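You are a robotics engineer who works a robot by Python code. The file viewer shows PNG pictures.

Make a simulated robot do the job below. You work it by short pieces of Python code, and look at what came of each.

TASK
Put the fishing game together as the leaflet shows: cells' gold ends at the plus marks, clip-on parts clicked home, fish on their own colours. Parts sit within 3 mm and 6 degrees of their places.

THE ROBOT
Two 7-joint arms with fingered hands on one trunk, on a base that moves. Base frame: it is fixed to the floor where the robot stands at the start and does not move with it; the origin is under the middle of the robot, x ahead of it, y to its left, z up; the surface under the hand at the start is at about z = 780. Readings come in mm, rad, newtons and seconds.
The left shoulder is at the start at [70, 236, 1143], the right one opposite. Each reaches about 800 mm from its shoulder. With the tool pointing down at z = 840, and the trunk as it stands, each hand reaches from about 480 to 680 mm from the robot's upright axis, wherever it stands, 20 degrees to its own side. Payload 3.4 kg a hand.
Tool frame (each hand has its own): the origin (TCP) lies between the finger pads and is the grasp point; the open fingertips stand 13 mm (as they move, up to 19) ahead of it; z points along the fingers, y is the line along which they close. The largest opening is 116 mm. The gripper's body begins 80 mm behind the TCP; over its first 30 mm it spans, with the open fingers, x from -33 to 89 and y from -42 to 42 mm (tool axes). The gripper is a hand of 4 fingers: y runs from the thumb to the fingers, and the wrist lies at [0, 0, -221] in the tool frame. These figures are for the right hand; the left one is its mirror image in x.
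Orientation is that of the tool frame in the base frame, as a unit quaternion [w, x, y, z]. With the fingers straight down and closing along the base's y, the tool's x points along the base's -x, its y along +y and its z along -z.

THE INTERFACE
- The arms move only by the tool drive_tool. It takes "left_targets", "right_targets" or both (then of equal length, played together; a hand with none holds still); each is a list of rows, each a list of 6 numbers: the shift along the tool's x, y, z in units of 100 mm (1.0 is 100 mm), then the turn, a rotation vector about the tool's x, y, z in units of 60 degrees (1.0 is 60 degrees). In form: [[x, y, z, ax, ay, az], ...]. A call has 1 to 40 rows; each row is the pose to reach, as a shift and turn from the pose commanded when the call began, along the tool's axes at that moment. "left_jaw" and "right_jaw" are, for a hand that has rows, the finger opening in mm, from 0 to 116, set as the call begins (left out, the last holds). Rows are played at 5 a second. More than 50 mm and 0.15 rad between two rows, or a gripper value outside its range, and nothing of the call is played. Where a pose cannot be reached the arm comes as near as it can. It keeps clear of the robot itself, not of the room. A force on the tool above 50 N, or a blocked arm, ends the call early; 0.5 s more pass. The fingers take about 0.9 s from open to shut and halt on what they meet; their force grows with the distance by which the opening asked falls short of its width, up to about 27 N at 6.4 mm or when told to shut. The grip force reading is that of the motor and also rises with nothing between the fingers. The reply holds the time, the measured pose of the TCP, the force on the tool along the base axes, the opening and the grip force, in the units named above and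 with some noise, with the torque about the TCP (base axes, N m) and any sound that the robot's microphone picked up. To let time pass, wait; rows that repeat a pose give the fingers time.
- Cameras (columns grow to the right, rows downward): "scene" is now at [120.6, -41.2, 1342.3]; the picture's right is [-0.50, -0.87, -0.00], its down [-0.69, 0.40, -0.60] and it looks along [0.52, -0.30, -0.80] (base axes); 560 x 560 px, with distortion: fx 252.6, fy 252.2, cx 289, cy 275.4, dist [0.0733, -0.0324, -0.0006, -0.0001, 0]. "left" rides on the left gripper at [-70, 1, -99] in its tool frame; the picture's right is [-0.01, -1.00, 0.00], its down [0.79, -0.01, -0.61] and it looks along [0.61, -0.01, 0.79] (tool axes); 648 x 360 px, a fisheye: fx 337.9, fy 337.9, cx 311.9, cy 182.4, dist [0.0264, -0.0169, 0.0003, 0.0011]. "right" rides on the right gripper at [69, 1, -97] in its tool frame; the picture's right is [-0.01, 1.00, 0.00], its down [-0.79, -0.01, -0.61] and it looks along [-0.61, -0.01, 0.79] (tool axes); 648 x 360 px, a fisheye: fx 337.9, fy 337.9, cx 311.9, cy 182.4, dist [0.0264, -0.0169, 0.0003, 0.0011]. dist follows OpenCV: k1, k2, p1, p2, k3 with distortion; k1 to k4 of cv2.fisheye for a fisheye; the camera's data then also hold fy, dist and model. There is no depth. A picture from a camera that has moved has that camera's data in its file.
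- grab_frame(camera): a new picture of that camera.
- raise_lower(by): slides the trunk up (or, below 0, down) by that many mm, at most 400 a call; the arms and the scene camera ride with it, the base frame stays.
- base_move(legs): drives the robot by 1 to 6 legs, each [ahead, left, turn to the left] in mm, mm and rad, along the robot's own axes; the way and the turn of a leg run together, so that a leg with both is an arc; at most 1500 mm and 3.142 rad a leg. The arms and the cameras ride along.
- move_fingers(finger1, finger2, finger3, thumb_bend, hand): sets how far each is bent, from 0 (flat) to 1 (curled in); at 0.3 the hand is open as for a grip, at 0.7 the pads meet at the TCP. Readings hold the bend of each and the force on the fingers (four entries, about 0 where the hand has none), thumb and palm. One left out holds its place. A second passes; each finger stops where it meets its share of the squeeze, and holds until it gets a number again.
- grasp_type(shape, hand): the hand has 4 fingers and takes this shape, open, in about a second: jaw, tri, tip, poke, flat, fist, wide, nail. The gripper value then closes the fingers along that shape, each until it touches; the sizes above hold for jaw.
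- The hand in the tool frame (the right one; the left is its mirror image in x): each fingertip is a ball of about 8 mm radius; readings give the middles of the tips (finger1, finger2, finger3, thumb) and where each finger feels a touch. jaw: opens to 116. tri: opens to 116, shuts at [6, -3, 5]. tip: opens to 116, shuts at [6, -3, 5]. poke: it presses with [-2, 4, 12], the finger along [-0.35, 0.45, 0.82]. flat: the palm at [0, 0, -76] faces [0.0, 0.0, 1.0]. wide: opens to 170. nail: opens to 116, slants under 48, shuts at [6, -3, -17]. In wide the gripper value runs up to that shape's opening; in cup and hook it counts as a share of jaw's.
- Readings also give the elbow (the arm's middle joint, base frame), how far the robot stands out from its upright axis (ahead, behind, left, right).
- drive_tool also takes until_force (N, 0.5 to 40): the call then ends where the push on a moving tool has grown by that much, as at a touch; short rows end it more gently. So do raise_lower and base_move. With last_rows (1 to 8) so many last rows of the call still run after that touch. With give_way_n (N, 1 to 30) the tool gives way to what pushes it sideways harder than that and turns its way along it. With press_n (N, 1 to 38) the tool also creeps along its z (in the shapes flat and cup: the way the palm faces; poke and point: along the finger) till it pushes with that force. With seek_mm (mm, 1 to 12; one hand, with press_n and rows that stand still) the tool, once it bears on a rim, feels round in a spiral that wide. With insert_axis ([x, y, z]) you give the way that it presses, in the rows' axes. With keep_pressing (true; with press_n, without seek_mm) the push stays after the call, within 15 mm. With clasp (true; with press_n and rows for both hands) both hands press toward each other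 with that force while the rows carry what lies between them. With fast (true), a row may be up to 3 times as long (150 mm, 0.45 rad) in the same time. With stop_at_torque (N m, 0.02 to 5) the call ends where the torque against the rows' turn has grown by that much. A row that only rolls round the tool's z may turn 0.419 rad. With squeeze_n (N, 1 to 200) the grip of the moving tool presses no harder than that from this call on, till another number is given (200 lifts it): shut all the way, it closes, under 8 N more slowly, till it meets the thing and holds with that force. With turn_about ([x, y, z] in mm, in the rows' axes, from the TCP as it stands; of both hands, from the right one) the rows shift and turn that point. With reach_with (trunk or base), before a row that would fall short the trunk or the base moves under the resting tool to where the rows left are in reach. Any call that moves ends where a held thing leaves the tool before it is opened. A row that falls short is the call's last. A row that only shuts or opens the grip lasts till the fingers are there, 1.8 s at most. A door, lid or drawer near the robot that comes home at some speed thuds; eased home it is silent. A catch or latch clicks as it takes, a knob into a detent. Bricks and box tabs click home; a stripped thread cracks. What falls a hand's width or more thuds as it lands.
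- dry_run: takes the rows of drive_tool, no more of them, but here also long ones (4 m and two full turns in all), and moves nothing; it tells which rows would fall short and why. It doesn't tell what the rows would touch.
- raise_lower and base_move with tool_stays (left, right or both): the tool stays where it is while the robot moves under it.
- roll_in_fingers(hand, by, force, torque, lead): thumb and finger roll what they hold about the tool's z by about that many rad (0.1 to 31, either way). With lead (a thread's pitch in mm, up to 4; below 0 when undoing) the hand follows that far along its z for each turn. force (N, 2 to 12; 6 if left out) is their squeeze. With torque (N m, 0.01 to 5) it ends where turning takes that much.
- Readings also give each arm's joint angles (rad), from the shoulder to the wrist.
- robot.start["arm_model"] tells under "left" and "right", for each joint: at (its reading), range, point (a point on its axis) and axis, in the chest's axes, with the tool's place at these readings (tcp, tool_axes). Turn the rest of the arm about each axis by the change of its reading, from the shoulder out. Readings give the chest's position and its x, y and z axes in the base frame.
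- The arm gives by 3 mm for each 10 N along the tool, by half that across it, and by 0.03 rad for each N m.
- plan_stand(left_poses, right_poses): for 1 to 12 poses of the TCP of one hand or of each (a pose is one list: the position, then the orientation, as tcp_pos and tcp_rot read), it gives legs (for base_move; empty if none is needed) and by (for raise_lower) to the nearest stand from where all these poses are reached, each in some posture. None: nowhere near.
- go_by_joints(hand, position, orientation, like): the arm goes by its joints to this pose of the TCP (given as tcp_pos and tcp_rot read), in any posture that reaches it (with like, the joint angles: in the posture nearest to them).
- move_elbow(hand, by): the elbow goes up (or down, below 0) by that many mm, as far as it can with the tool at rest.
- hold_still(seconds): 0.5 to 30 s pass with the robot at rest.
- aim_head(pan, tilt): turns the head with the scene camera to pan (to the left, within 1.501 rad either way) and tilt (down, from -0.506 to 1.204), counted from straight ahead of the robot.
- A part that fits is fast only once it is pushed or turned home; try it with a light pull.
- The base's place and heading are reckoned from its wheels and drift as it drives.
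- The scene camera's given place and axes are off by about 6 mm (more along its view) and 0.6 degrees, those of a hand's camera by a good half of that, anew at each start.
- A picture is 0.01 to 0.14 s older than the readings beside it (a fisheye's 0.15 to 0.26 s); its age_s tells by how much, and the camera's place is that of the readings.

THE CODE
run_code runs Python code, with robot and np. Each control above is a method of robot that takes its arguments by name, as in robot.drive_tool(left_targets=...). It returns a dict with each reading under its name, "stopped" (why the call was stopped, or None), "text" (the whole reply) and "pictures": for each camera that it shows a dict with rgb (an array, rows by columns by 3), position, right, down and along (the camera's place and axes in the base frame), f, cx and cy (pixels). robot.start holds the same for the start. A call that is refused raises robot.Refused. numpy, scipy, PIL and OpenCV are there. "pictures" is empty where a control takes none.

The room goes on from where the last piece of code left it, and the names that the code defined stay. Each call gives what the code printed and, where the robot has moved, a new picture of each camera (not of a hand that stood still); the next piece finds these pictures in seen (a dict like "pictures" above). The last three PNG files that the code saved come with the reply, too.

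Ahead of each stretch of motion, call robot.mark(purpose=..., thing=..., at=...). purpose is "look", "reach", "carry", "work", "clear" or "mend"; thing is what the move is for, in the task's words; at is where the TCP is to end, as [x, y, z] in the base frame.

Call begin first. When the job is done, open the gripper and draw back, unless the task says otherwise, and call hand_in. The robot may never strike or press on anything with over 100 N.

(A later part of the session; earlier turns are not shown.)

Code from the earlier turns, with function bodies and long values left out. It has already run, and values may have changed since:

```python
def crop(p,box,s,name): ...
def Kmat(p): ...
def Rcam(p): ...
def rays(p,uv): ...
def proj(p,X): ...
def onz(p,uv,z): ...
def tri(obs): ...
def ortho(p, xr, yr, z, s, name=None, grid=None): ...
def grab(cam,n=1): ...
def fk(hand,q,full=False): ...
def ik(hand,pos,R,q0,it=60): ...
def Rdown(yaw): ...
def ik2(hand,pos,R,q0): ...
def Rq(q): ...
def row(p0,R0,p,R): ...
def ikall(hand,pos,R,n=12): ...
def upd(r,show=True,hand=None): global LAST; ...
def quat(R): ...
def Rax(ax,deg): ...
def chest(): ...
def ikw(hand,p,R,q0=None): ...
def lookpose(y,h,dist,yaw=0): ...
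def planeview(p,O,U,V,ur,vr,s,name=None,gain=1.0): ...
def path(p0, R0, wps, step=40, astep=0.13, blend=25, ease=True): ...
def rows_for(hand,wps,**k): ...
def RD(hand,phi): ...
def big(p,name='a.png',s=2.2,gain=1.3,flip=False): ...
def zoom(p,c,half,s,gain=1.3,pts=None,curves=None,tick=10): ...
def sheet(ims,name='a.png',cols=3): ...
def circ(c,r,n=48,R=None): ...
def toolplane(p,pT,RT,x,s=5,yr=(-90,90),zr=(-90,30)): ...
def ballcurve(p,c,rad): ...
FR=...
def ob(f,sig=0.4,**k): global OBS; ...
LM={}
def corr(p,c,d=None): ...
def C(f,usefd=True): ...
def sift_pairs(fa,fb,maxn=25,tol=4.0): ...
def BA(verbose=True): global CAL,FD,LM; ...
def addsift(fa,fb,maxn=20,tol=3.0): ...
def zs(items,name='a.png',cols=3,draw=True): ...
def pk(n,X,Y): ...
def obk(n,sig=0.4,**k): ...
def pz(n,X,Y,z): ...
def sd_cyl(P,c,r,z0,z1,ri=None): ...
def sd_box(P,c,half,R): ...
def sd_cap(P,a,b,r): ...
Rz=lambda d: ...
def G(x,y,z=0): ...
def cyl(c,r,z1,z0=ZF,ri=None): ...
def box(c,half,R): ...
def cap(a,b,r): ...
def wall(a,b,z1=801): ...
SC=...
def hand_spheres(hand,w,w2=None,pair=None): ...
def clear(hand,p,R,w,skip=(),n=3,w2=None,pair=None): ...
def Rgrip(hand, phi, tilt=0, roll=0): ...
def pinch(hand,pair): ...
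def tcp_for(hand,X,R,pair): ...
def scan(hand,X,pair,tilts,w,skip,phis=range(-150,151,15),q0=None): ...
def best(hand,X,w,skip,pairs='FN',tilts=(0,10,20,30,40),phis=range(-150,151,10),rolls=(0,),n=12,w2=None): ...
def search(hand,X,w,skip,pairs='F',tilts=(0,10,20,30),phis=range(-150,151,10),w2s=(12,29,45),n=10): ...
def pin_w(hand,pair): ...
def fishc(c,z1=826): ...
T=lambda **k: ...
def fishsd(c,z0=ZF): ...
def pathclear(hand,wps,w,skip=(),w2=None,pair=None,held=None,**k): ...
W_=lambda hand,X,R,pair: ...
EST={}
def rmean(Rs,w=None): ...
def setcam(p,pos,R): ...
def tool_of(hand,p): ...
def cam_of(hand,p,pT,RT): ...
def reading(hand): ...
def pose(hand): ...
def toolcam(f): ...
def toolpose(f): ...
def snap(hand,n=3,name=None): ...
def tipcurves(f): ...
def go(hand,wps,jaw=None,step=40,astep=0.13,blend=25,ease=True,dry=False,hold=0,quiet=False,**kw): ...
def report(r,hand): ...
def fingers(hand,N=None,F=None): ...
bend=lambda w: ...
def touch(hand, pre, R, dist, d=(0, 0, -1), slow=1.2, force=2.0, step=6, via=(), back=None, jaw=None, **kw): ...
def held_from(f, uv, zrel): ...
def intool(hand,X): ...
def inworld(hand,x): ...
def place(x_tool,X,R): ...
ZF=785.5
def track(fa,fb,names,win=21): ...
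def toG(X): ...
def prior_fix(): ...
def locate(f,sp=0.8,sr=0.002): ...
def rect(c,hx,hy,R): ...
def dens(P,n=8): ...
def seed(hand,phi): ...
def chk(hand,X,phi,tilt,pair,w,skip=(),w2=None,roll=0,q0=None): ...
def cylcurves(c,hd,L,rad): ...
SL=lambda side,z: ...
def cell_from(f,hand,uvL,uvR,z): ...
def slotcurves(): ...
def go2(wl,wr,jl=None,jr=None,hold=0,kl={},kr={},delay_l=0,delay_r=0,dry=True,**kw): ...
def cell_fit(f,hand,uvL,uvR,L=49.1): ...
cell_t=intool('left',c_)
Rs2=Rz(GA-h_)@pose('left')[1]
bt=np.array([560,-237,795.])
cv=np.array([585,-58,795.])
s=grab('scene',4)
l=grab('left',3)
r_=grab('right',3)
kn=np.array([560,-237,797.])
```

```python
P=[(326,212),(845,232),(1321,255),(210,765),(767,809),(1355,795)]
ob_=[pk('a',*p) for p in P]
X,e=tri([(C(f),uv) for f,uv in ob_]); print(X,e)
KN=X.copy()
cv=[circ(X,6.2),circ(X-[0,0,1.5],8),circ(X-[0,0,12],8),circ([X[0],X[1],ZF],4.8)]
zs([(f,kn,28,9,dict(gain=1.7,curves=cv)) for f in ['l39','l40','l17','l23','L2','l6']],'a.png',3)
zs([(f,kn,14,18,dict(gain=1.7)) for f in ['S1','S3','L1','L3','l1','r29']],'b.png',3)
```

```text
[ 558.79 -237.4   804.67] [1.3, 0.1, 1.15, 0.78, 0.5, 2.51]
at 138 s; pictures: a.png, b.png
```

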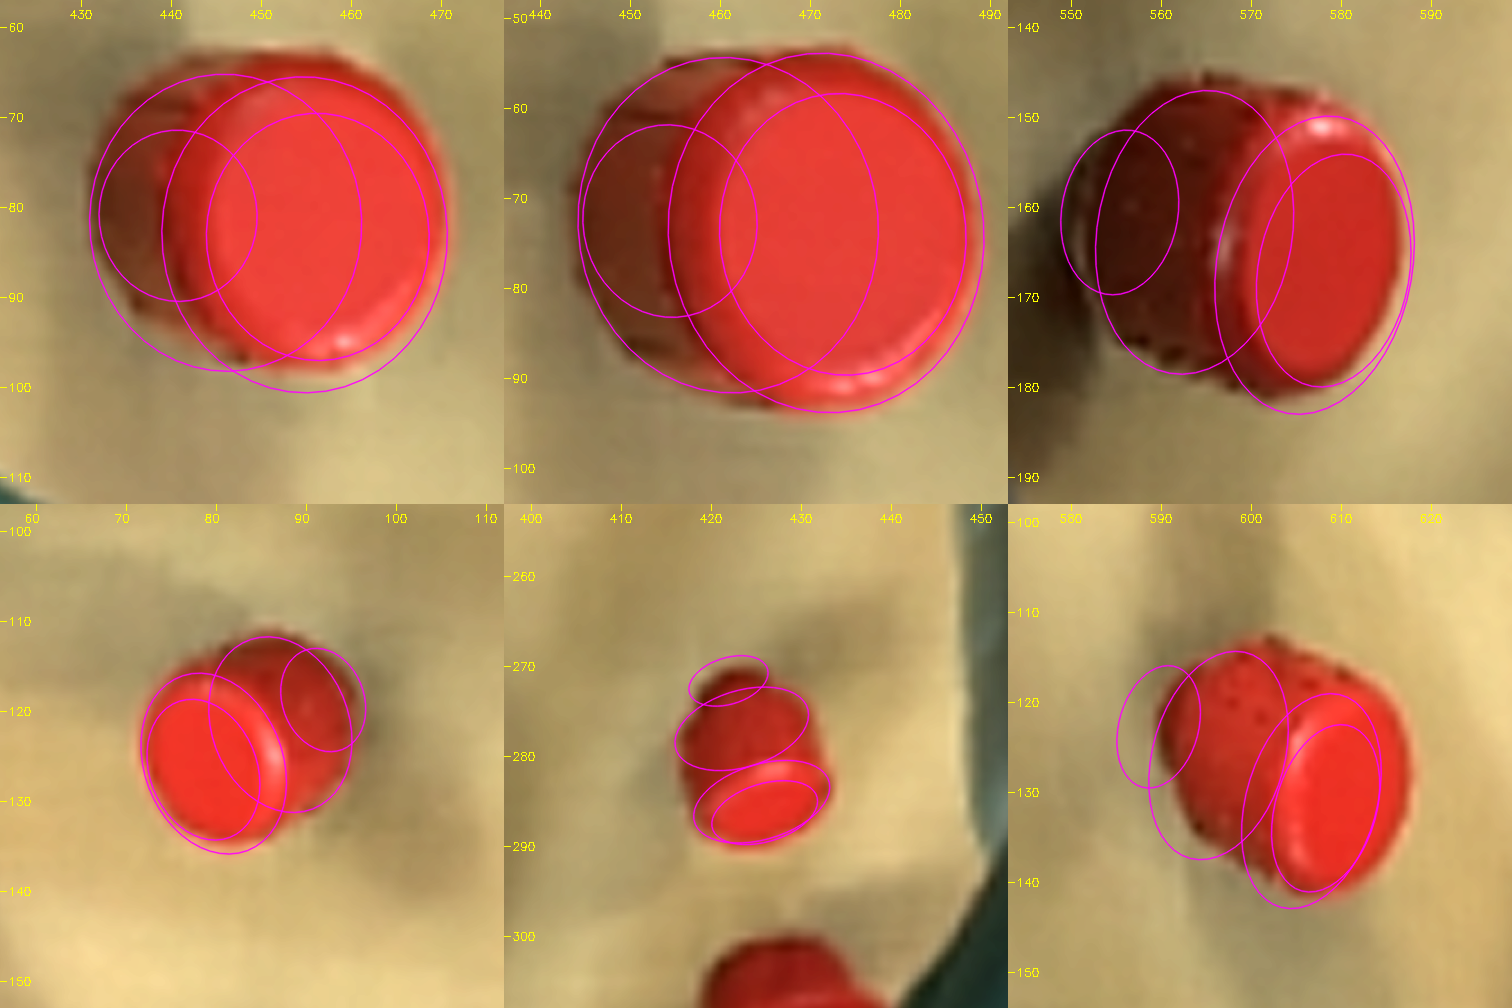

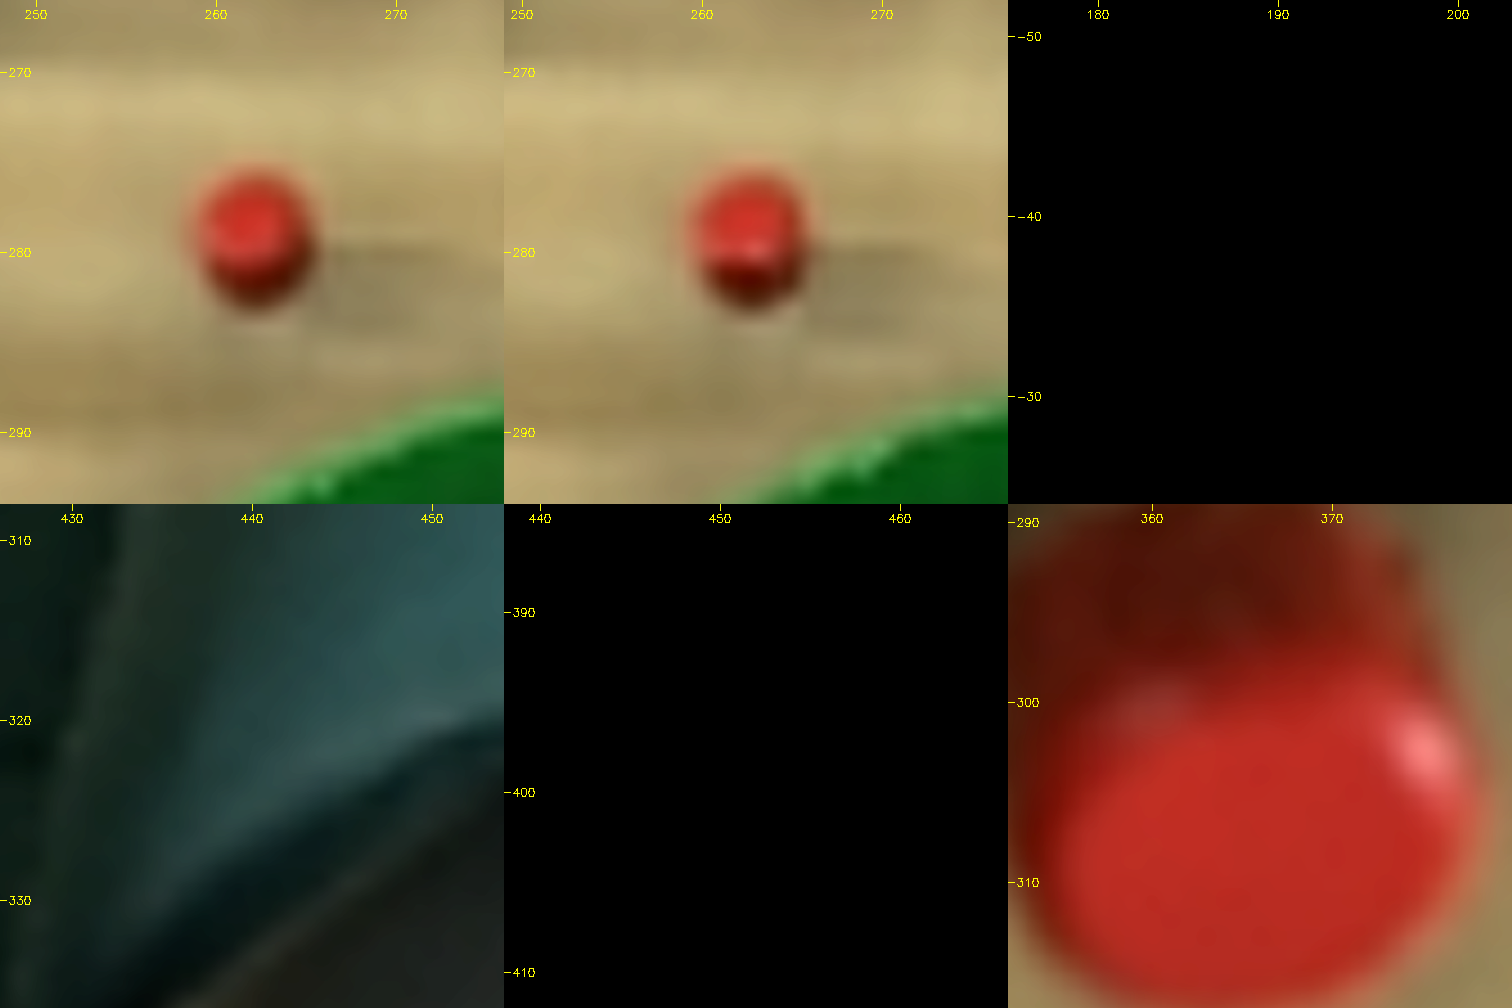

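```python
EST['left']=reading('left')
print([ (j['range']) for j in robot.start['arm_model']['left']['joints']] if 'joints' in robot.start['arm_model']['left'] else robot.start['arm_model']['left'])
KN=np.array([559.0,-237.4,803.8]); SC['button']=cyl(KN[:2],8,804)
for phi in (88,60,40,20,0):
    chk('left',[KN[0],KN[1],801],phi,15,'F',39,('button','floor'),39)
for phi in (88,60,40,20,0,-20):
    chk('left',[380.5,-414.3,815.6],phi,15,'F',26,('deck','floor'),39)
for phi,t,pr in ((-153,0,'B'),(-63,15,'F'),(-63,0,'B')):
    chk('left',[585,-58,805],phi,t,pr,40 if phi<-100 else 66,('cover','floor'))
for phi,t,pr in ((-2,0,'B'),(88,15,'F'),(88,0,'B')):
    chk('left',G(2.6,-121.4,825),phi,t,pr,40 if phi<0 else 66,('cover','floor'))
```

```text
{'at': [1.77762, -0.02304, -1.23587, 1.34879, -1.43257, 1.93208, -0.13788], 'range': [[-1.15192, 2.96706], [-0.40143, 2.56563], [-2.56563, 2.56563], [0.03491, 2.51327], [-2.86234, 2.86234], [-2.00713, 2.00713], [-3.00197, 3.00197]], 'point': [[67.5, 171.4, -0.1], [67.5, 238.3, -0.2], [147.7, 236.5, 16.8], [332.4, 205.1, 65.7], [372.7, 120.5, 104.1], [399.1, -70.5, 177.8], [399.4, -70.6, 122.8]], 'axis': [[0.0, -1.0, 0.0019], [-0.2075, 0.0019, 0.9782], [-0.978, 0.0226, -0.2075], [0.1886, -0.3305, -0.9248], [-0.128, 0.9254, -0.3568], [0.9904, 0.1384, 0.0035], [-0.004, 0.003, 1.0]], 'slides': [False, False, False, False, False, False, False], 'tcp': [400.0, -71.1, -43.7], 'tool_axes': [[-1.0, -0.0009, -0.004], [-0.0008, 1.0, -0.003], [0.004, -0.003, -1.0]]}
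left F phi 88 tilt 15 [(-1.7, 'rim', 'tipN'), (3.7, 'rC', 'tipN'), (16.4, 'pfloor', 'tipN')] ik 0.74 [ 1.19  0.51 -1.46  1.56  1.38 -1.26  0.98]
left F phi 60 tilt 15 [(-5.4, 'rim', 'tipN'), (-1.2, 'rC', 'midN'), (14.5, 'pfloor', 'tipN')] ik 0.66 [ 1.22  0.46 -1.49  1.45  1.51 -1.35  0.44]
left F phi 40 tilt 15 [(-0.3, 'rim', 'tipN'), (8.1, 'rC', 'midN'), (15.2, 'cFL', 'tipN')] ik 0.59 [ 1.26  0.41 -1.53  1.38  1.57 -1.41  0.07]
left F phi 20 tilt 15 [(5.1, 'rim', 'tipN'), (5.8, 'rC', 'midF'), (17.9, 'pfloor', 'tipN')] ik 0.54 [ 1.3   0.36 -1.58  1.31  1.61 -1.47 -0.28]
left F phi 0 tilt 15 [(-3.5, 'rim', 'tipN'), (6.4, 'rC', 'midF'), (14.8, 'pfloor', 'tipN')] ik 0.49 [ 1.34  0.3  -1.65  1.27  1.62 -1.52 -0.61]
left F phi 88 tilt 15 [(-3.3, 'wN', 'tipF'), (-0.7, 'cellL', 'tipF'), (-0.5, 'cellR', 'tipF')] ik 0.47 [ 1.17  0.07 -1.61  1.79  1.13 -1.33  1.7 ]
left F phi 60 tilt 15 [(-2.0, 'wN', 'tipF'), (-1.9, 'cellR', 'tipF'), (7.8, 'cellL', 'tipF')] ik 0.45 [ 1.19  0.05 -1.6   1.71  1.3  -1.34  1.14]
left F phi 40 tilt 15 [(1.7, 'wN', 'tipF'), (3.1, 'cellR', 'tipF'), (14.8, 'cellL', 'tipF')] ik 0.42 [ 1.21  0.02 -1.61  1.64  1.4  -1.37  0.75]
left F phi 20 tilt 15 [(7.7, 'wN', 'tipF'), (9.9, 'cellR', 'tipF'), (14.5, 'rim', 'midF')] ik 0.37 [ 1.25 -0.03 -1.64  1.57  1.49 -1.42  0.38]
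left F phi 0 tilt 15 [(9.6, 'rim', 'midF'), (14.9, 'wN', 'tipF'), (16.8, 'cellR', 'tipF')] ik 0.32 [ 1.29 -0.09 -1.67  1.51  1.56 -1.47  0.03]
left F phi -20 tilt 15 [(8.3, 'rim', 'midF'), (9.2, 'wN', 'tipF'), (11.5, 'cellL', 'tipF')] ik 0.26 [ 1.33 -0.14 -1.71  1.45  1.59 -1.52 -0.31]
left B phi -153 tilt 0 [(3.7, 'wallL', 'tipN'), (29.5, 'rodA', 'tipN'), (30.3, 'rB', 'midF')] NO IK 38 [ 2.    0.56 -2.57  1.83  1.59 -0.78 -3.  ]
left F phi -63 tilt 15 [(9.2, 'wallL', 'tipN'), (14.1, 'rA', 'midN'), (37.4, 'rB', 'proxF')] ik 0.46 [ 1.41  0.69 -1.73  1.45  1.4  -1.55 -1.87]
left B phi -63 tilt 0 [(1.7, 'wallL', 'tipN'), (14.5, 'rA', 'midN'), (26.1, 'rodA', 'tipF')] ik 0.62 [ 1.28  0.83 -1.54  1.56  1.37 -1.38 -1.92]
left B phi -2 tilt 0 [(1.7, 'rim', 'tipN'), (10.8, 'deck', 'tipN'), (10.9, 'cellL', 'tipN')] ik 0.30 [ 1.35 -0.1  -1.68  1.47  1.36 -1.47 -0.01]
left F phi 88 tilt 15 [(10.5, 'wF', 'tipF'), (10.5, 'wN', 'tipF'), (10.8, 'deck', 'tipF')] ik 0.46 [ 1.22  0.06 -1.57  1.63  1.23 -1.31  1.54]
left B phi 88 tilt 0 [(10.5, 'wF', 'tipF'), (10.5, 'wN', 'tipN'), (10.8, 'deck', 'tipN')] ik 0.30 [ 1.35 -0.1  -1.68  1.47  1.35 -1.47  1.56]
at 138 s; pictures: none, as the robot has not moved
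```

```python
for phi in (-20,-30,-40,-50):
    chk('left',[KN[0],KN[1],801],phi,15,'F',39,('button','floor'),39)
big(FR['LA'][1],'a.png',2.4,1.2); big(FR['LB2'][1],'b.png',2.4,1.2)
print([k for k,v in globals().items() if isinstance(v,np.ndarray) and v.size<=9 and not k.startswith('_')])
```

```text
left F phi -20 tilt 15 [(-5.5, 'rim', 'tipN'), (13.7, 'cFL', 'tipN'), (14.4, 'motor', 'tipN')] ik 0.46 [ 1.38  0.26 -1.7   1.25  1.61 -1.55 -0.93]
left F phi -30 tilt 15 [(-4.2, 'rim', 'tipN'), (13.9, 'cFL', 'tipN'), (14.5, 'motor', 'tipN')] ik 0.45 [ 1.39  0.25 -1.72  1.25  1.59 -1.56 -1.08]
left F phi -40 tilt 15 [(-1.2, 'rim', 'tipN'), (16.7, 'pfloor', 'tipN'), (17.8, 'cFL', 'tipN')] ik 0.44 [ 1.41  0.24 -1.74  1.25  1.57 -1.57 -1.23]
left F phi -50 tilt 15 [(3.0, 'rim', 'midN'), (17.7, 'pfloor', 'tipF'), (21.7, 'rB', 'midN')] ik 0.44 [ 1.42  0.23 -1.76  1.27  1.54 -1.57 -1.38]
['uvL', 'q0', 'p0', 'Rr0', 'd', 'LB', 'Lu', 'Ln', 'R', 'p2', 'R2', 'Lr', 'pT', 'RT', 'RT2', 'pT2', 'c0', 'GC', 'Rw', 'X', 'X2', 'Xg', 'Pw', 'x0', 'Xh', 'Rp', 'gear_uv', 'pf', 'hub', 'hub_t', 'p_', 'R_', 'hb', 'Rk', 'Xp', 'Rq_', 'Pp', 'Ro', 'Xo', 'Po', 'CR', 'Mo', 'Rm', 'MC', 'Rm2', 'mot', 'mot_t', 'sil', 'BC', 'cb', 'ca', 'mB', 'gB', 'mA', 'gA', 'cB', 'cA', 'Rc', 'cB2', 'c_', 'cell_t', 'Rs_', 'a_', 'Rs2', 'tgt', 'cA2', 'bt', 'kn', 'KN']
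at 138 s; pictures: a.png, b.png
```

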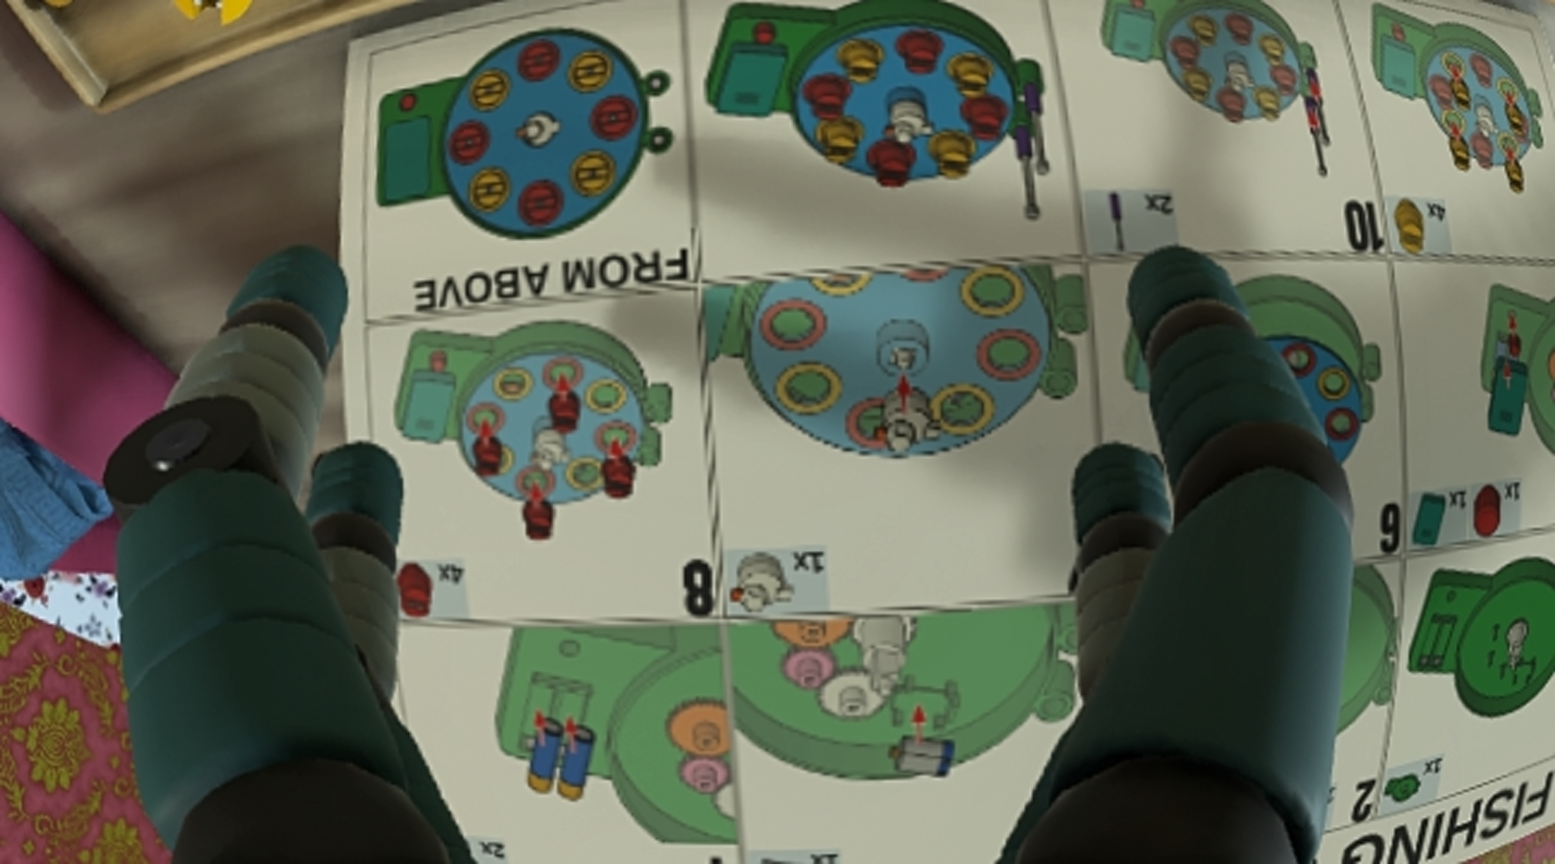

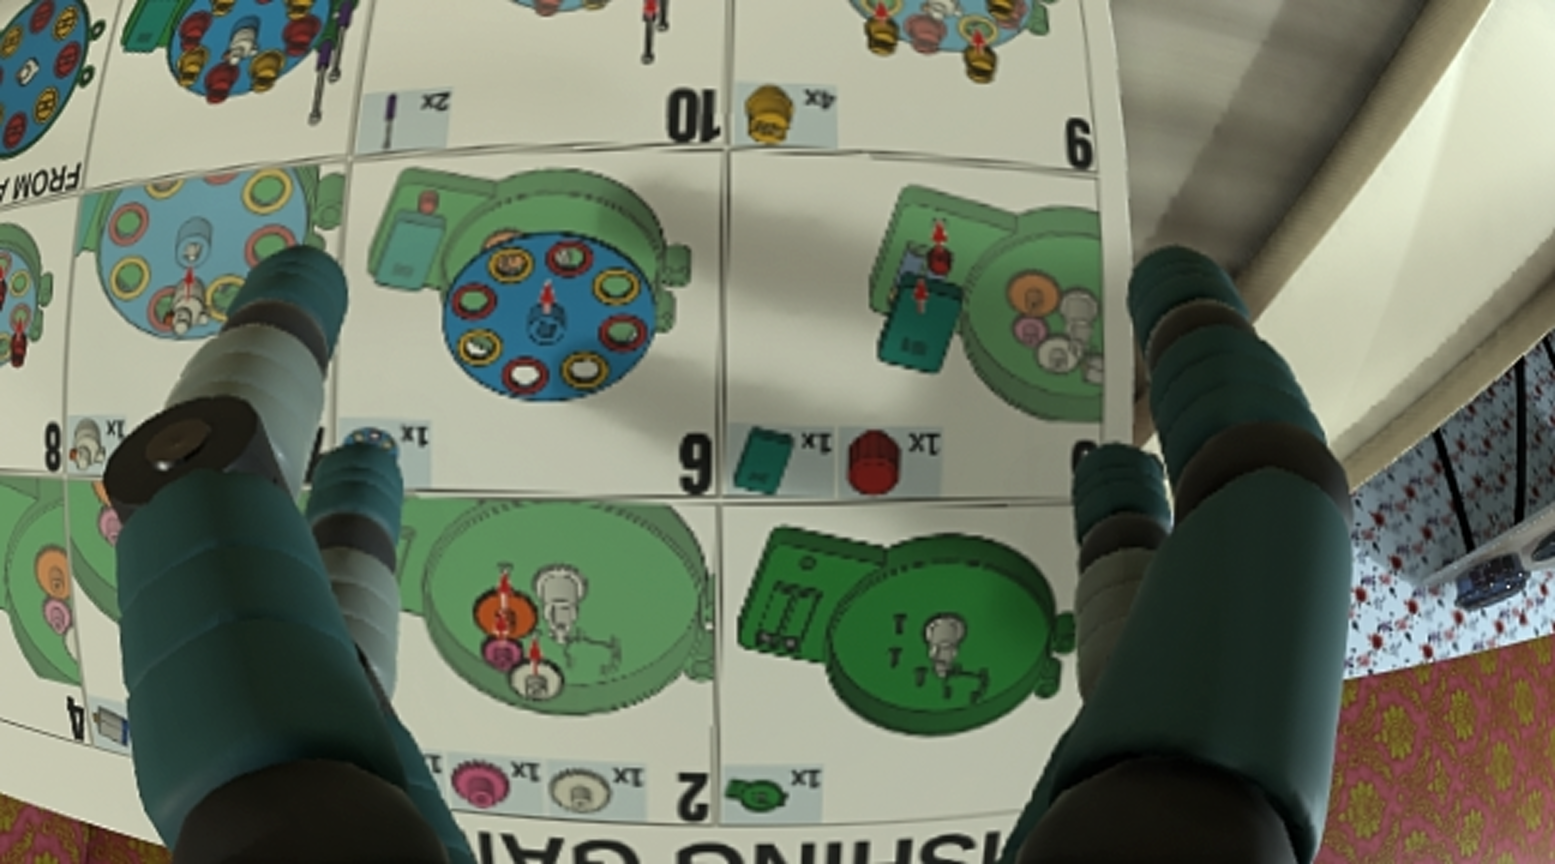

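```python
Rk=Rgrip('left',20,20); chk('left',[KN[0],KN[1],801],20,20,'F',30,('button','floor'),30)
p0,R0=pose('left')
hov=W_('left',[KN[0],KN[1],828],Rk,'F')
wps=[(p0+[1.3,0,7],R0),(p0+[3,2,35],R0),(hov[0]+[-25,-40,30],Rgrip('left',35,20)),hov]
print(pathclear('left',wps,39,skip=('cellL','cellR','wN','wF','deck')))
# first two rows short, so that the nail slides off the end wall gently
pts=[(p0+[0.8,0,1.5],R0),(p0+[1.3,0,6],R0)]+path(p0+[1.3,0,6],R0,wps[1:])
rows=[[float(v) for v in row(p0,R0,p,R)] for p,R in pts]; rows+=[rows[-1]]*2
print(len(rows), robot.dry_run(left_targets=rows)['text'][:200])
robot.mark(purpose='reach',thing='red knob',at=[float(v) for v in tcp_for('left',[KN[0],KN[1],801],Rk,'F')])
r=robot.drive_tool(left_targets=rows); upd(r,False); report(r,'left'); pm,Rm_=reading('left'); print(pm-hov[0]); EST['left']=(0.5*(pm+hov[0]),rmean([Rm_,Rk]))
f=snap('left'); print(f)
zs([(f,KN,60,6,dict(gain=1.4,curves=[circ(KN,6.2),circ(KN-[0,0,1.5],8),circ(KN-[0,0,12],8)]+tipcurves(f)))],'a.png',1)
```

```text
left F phi 20 tilt 20 [(5.4, 'rim', 'tipN'), (7.8, 'rC', 'midF'), (20.8, 'pfloor', 'tipN')] ik 0.50 [ 1.3   0.32 -1.58  1.21  1.69 -1.51 -0.36]
[(17.8, 'rC', 'tipF', [540.0, -249.0, 844.0]), (19.4, 'rim', 'tipN', [544.0, -243.0, 839.0]), (23.1, 'button', 'tipF', [544.0, -243.0, 839.0]), (28.8, 'sp3', 'tipF', [481.0, -349.0, 869.0])]
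16 every row is in reach
left fingertips at the last pose, as now bent (base frame): [[533.0, -274.0, 841.0], [565.0, -262.0, 825.0], [547.0, -213.0, 825.0], [514.0, -224.0, 841.0]]
t 141.3 left [ 540.5 -242.1  837.4] F [0.3, -0.1, -0.1] w 39.0 gf 0.1 ff [0.0, 0.0, 0.0, 0.0, 0.0, 0.0]
  >> left_mean force: [0.25, 0.57, 0.06]
  >> right_mean force: [-0.37, -0.01, -0.09]
[-3.33  0.82 -1.8 ]
l45
at 141 s; pictures: scene, left, a.png
```

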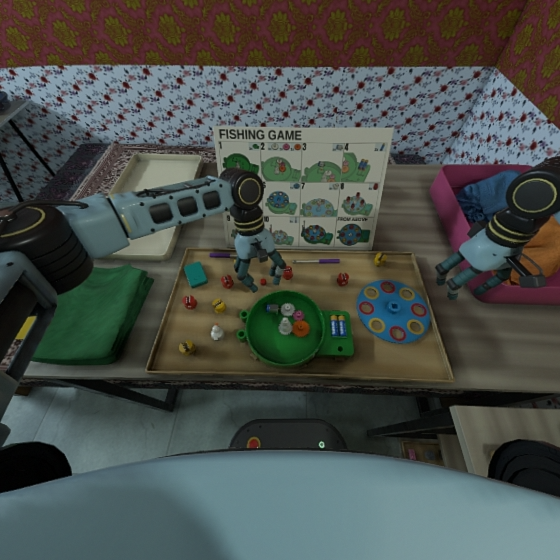

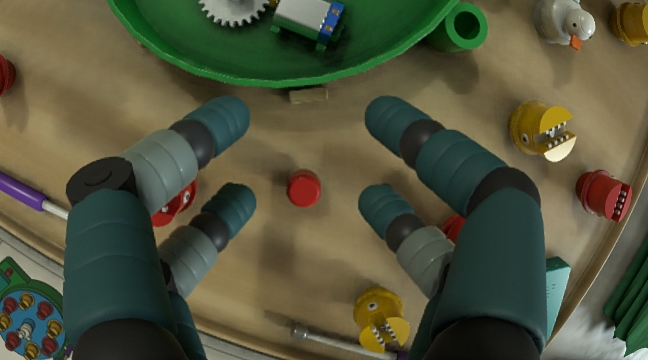

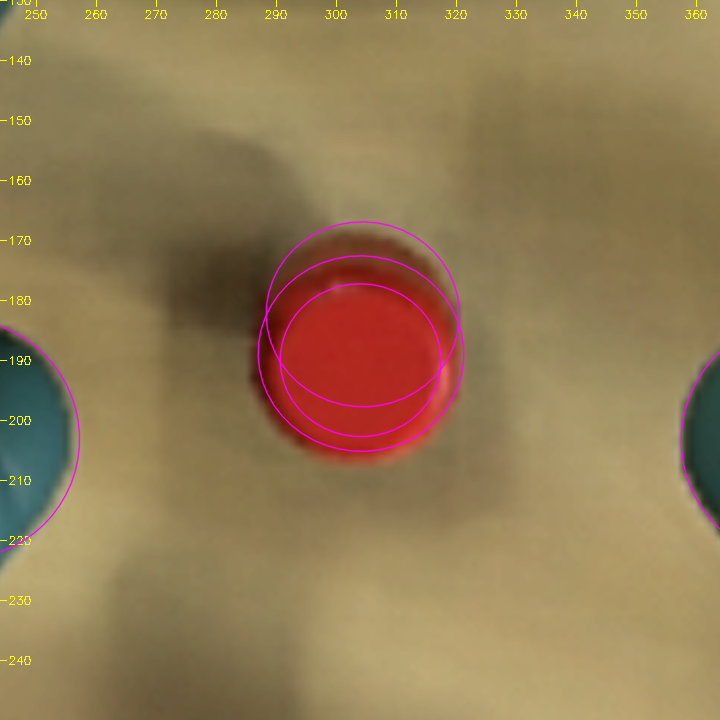

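```python
EST['left']=reading('left'); f=snap('left',6); print(f,pose('left')[0],reading('left')[0])
FR['S4']=('scene',grab('scene',6))
zs([(f,KN,40,7,dict(gain=1.4,curves=[circ(KN,6.2),circ(KN-[0,0,1.5],8),circ(KN-[0,0,12],8)])),(f,LM['HF'],40,7,dict(gain=1.6,curves=[circ(LM['HF'],7),circ(LM['HF'],11)])),(f,(300,30),40,7,dict(gain=1.3,pts=[LM['mt1'],LM['mt2']])),
 ('S4',G(2.6,-121.4,810),20,14,dict(gain=1.6)),('S4',(585,-58,797),20,14,dict(gain=1.6)),(f,(421.3,-139.8,805),40,7,dict(gain=1.4))],'a.png',3)
```

```text
l46 [ 540.38 -241.98  837.79] [ 540.5 -242.1  837.4]
at 141 s; pictures: a.png
```

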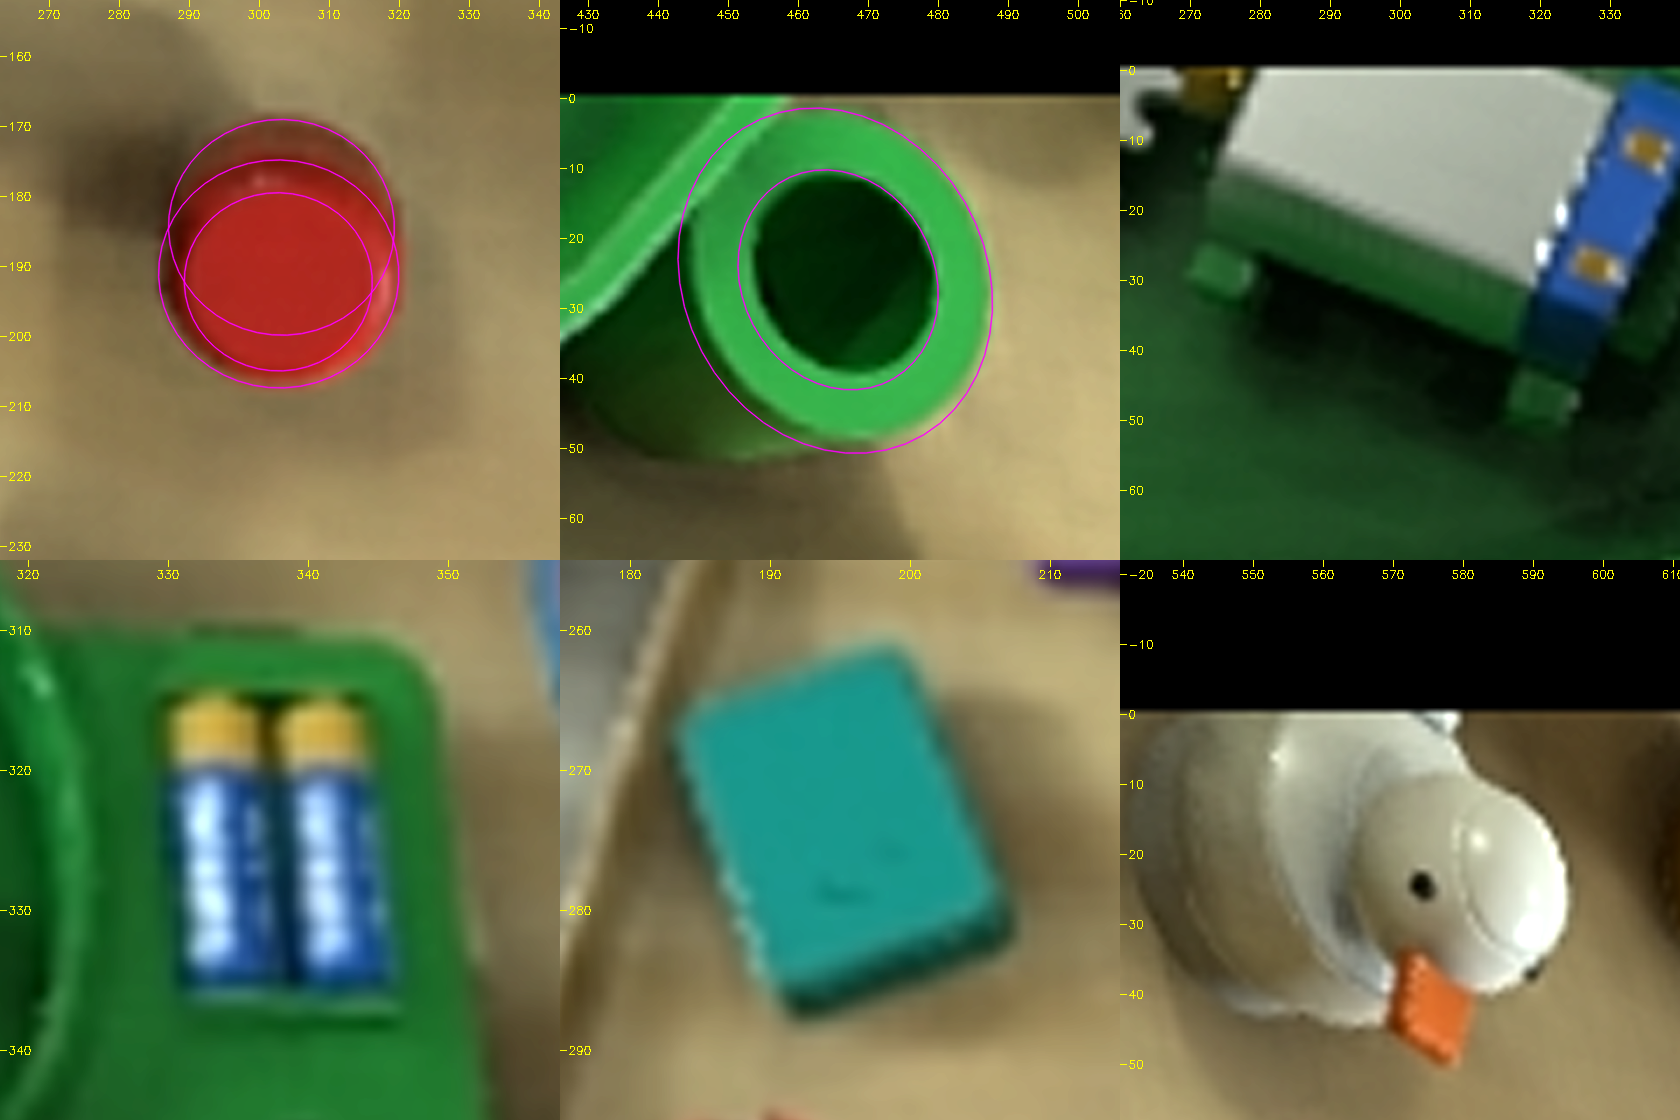

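```python
KN=np.array([559.0,-237.3,803.8])
tg=W_('left',[KN[0],KN[1],802.6],Rk,'F')
r=go('left',[(tg[0]+[0,0,10],Rk),tg],jaw=28,step=14,hold=1)
print(pin_w('left','F'))
r=fingers('left',F=0.73)
f=snap('left'); print(f,pin_w('left','F'))
zs([(f,(308,195),60,6,dict(gain=1.4,curves=[circ(KN,6.2),circ(KN-[0,0,1.5],8),circ(KN-[0,0,12],8)]+tipcurves(f)))],'a.png',1)
```

```text
t 142.5 left [ 543.8 -241.2  814.1] F [-0.3, 0.8, 0.3] w 27.2 gf 0.1 ff [0.1, 0.0, 0.1, 0.0, 0.0, 0.0]
  rows 5 err [-0.03  1.62  0.3 ] [-0.   -0.12 -0.23] q [1.37, 0.33, -1.681, 1.22, 1.78, -1.456, -0.363]
[ 559.   -237.01  802.66]
t 143.4 left [ 543.9 -240.9  814.5] F [0.1, 1.7, 0.9] w 28.5 gf 5.6 ff [0.0, 5.8, 5.9, 0.0, 0.1, 0.0]
  >> left_mean force: [0.07, 0.01, 0.35]
  >> left_touch: [-, [18.0, 7.1, 5.6], [18.4, -7.8, 7.7], -]
  >> right_mean force: [-0.12, 0.07, 0.0]
  tips [[-18.8, 21.9, 3.6], [19.1, 12.3, 4.8], [18.9, -14.3, 4.9], [-18.7, -21.8, 5.0]] [0.61, 0.67, 0.66, 0.6]
l47 [ 559.27 -236.89  802.77]
at 143 s; pictures: scene, left, a.png
```

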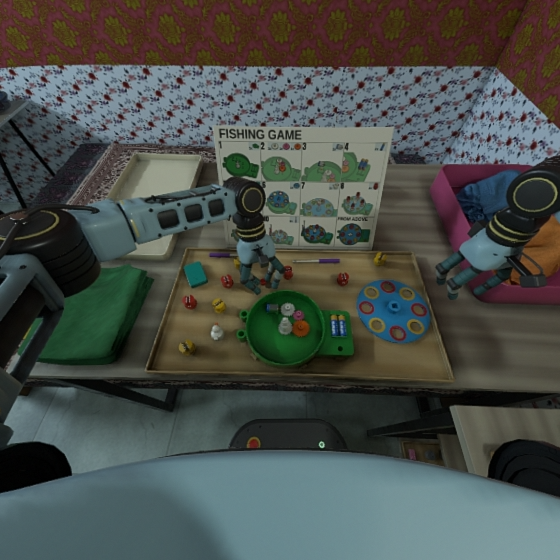

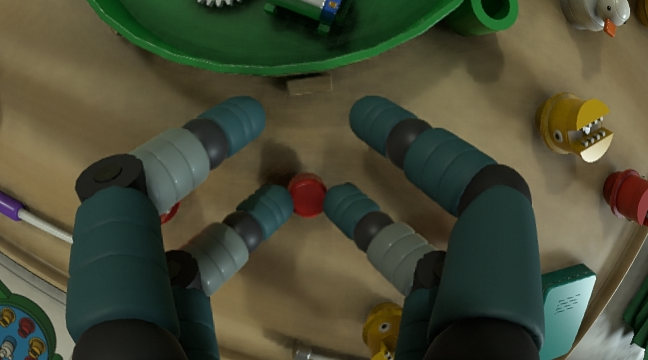

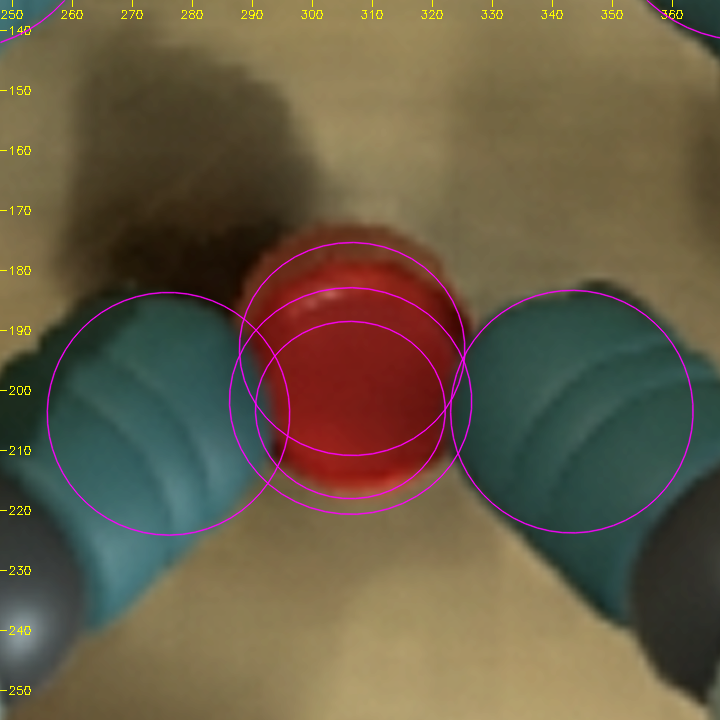

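```python
f=snap('left',6); print(f)
cl0=onz(C('l46'),(309,96),793)[0]
zs([(f,(308,195),32,9,dict(gain=1.7)),(f,LM['HF'],32,9,dict(gain=1.6,curves=[circ(LM['HF'],6.3),circ(LM['HF'],10.3)])),(f,cl0,32,9,dict(gain=1.4,pts=[cl0])),
('l46',KN,32,9,dict(gain=1.7)),('l46',LM['HF'],32,9,dict(gain=1.6,curves=[circ(LM['HF'],6.3),circ(LM['HF'],10.3)])),('l46',cl0,32,9,dict(gain=1.4,pts=[cl0]))],'a.png',3)
```

```text
l48
at 143 s; pictures: a.png
```

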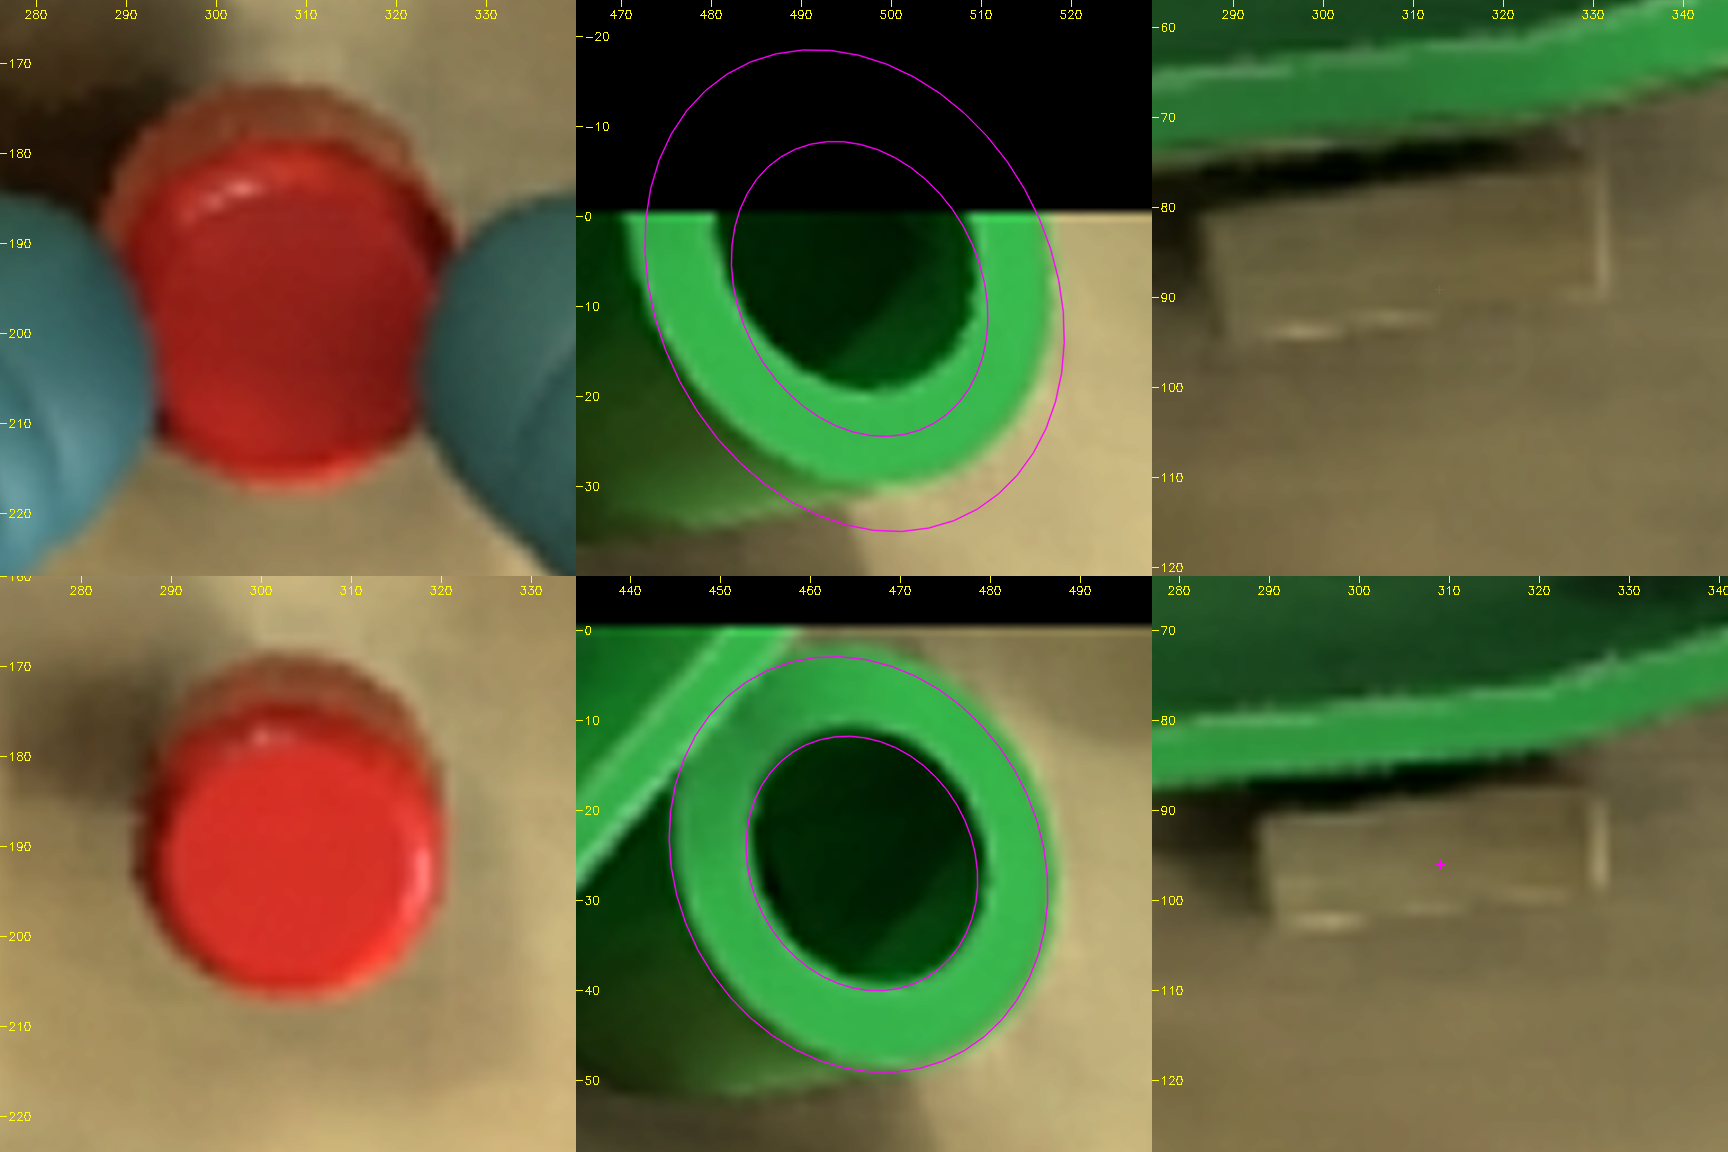

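```python
LM['knob']=KN.copy(); LM['cl0']=cl0
ob('l48',0.5,knob=(307.3,199.0),HF=(494.7,2.6),cl0=(309.5,85.0)); locate('l48',sp=1.2,sr=0.003)
kt=intool('left',onz(C('l48'),(307.3,199.0),803.8)[0]); print('knob top in tool',kt,'pinch',pin_w('left','F'))
BH=LM['btnH'].copy(); print(BH)
Rk2=Rgrip('left',5,20)
hov=place(kt,[BH[0],BH[1],806+18+22],Rk2); p0,R0=pose('left')
wps=[(p0+[0,0,50],R0),(np.array([490,-335,895.]),Rgrip('left',12,20)),(hov[0]+[8,-2,22],Rk2),hov]
held=(np.array([kt+R0.T@[0,0,-6],kt+R0.T@[0,0,-13]]),np.array([8,6.]))
print(pathclear('left',wps,16,skip=('button','floor'),w2=28,pair='F',held=held))
```

```text
locate l48 [1.24 0.91 0.17] [ 0.09 -0.03 -0.31] res {'knob': [-1.9, 0.0], 'HF': [0.0, 0.1], 'cl0': [1.9, 0.0]}
knob top in tool [16.71 -0.09  5.04] pinch [ 560.83 -235.97  803.06]
[ 380.54 -414.33  806.04]
[(8.2, 'rim', 'tipN', [546.0, -241.0, 821.0]), (16.3, 'rC', 'midF', [546.0, -241.0, 821.0]), (20.8, 'deck', 'held', [367.0, -416.0, 856.0]), (25.6, 'wN', 'held', [367.0, -416.0, 856.0])]
at 143 s; pictures: none, as the robot has not moved
```

```python
robot.mark(purpose='carry',thing='red knob',at=[float(v) for v in place(kt,[BH[0],BH[1],818],Rk2)[0]])
r=go('left',wps,hold=2,dry=True)
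f=snap('left',4); print(f,inworld('left',kt))
K=inworld('left',kt)
zs([(f,(308,175),(70,55),8,dict(gain=1.7,curves=[circ(K,6.2),circ(K-[0,0,1.5],8),circ(K-[0,0,12],8),circ(BH,5.25)]))],'a.png',1)
big(FR[f][1],'b.png')
```

```text
t 144.6 left [ 537.9 -252.9  859.7] F [-0.4, 0.4, -0.8] w 28.6 gf 0.0 ff [0.0, 0.0, 0.0, 0.0, 0.1, 0.0]
  >> stopped in row 4 (left hand): the held thing left the tool; the commanded pose is now the measured one
  rows 12 err [171.27 162.74   3.25] [-0.11 -0.26 14.2 ] q [1.419, 0.344, -1.616, 1.304, 1.789, -1.531, -0.291]
l49 [ 551.39 -248.41  849.05]
at 145 s; pictures: scene, left, a.png, b.png
```

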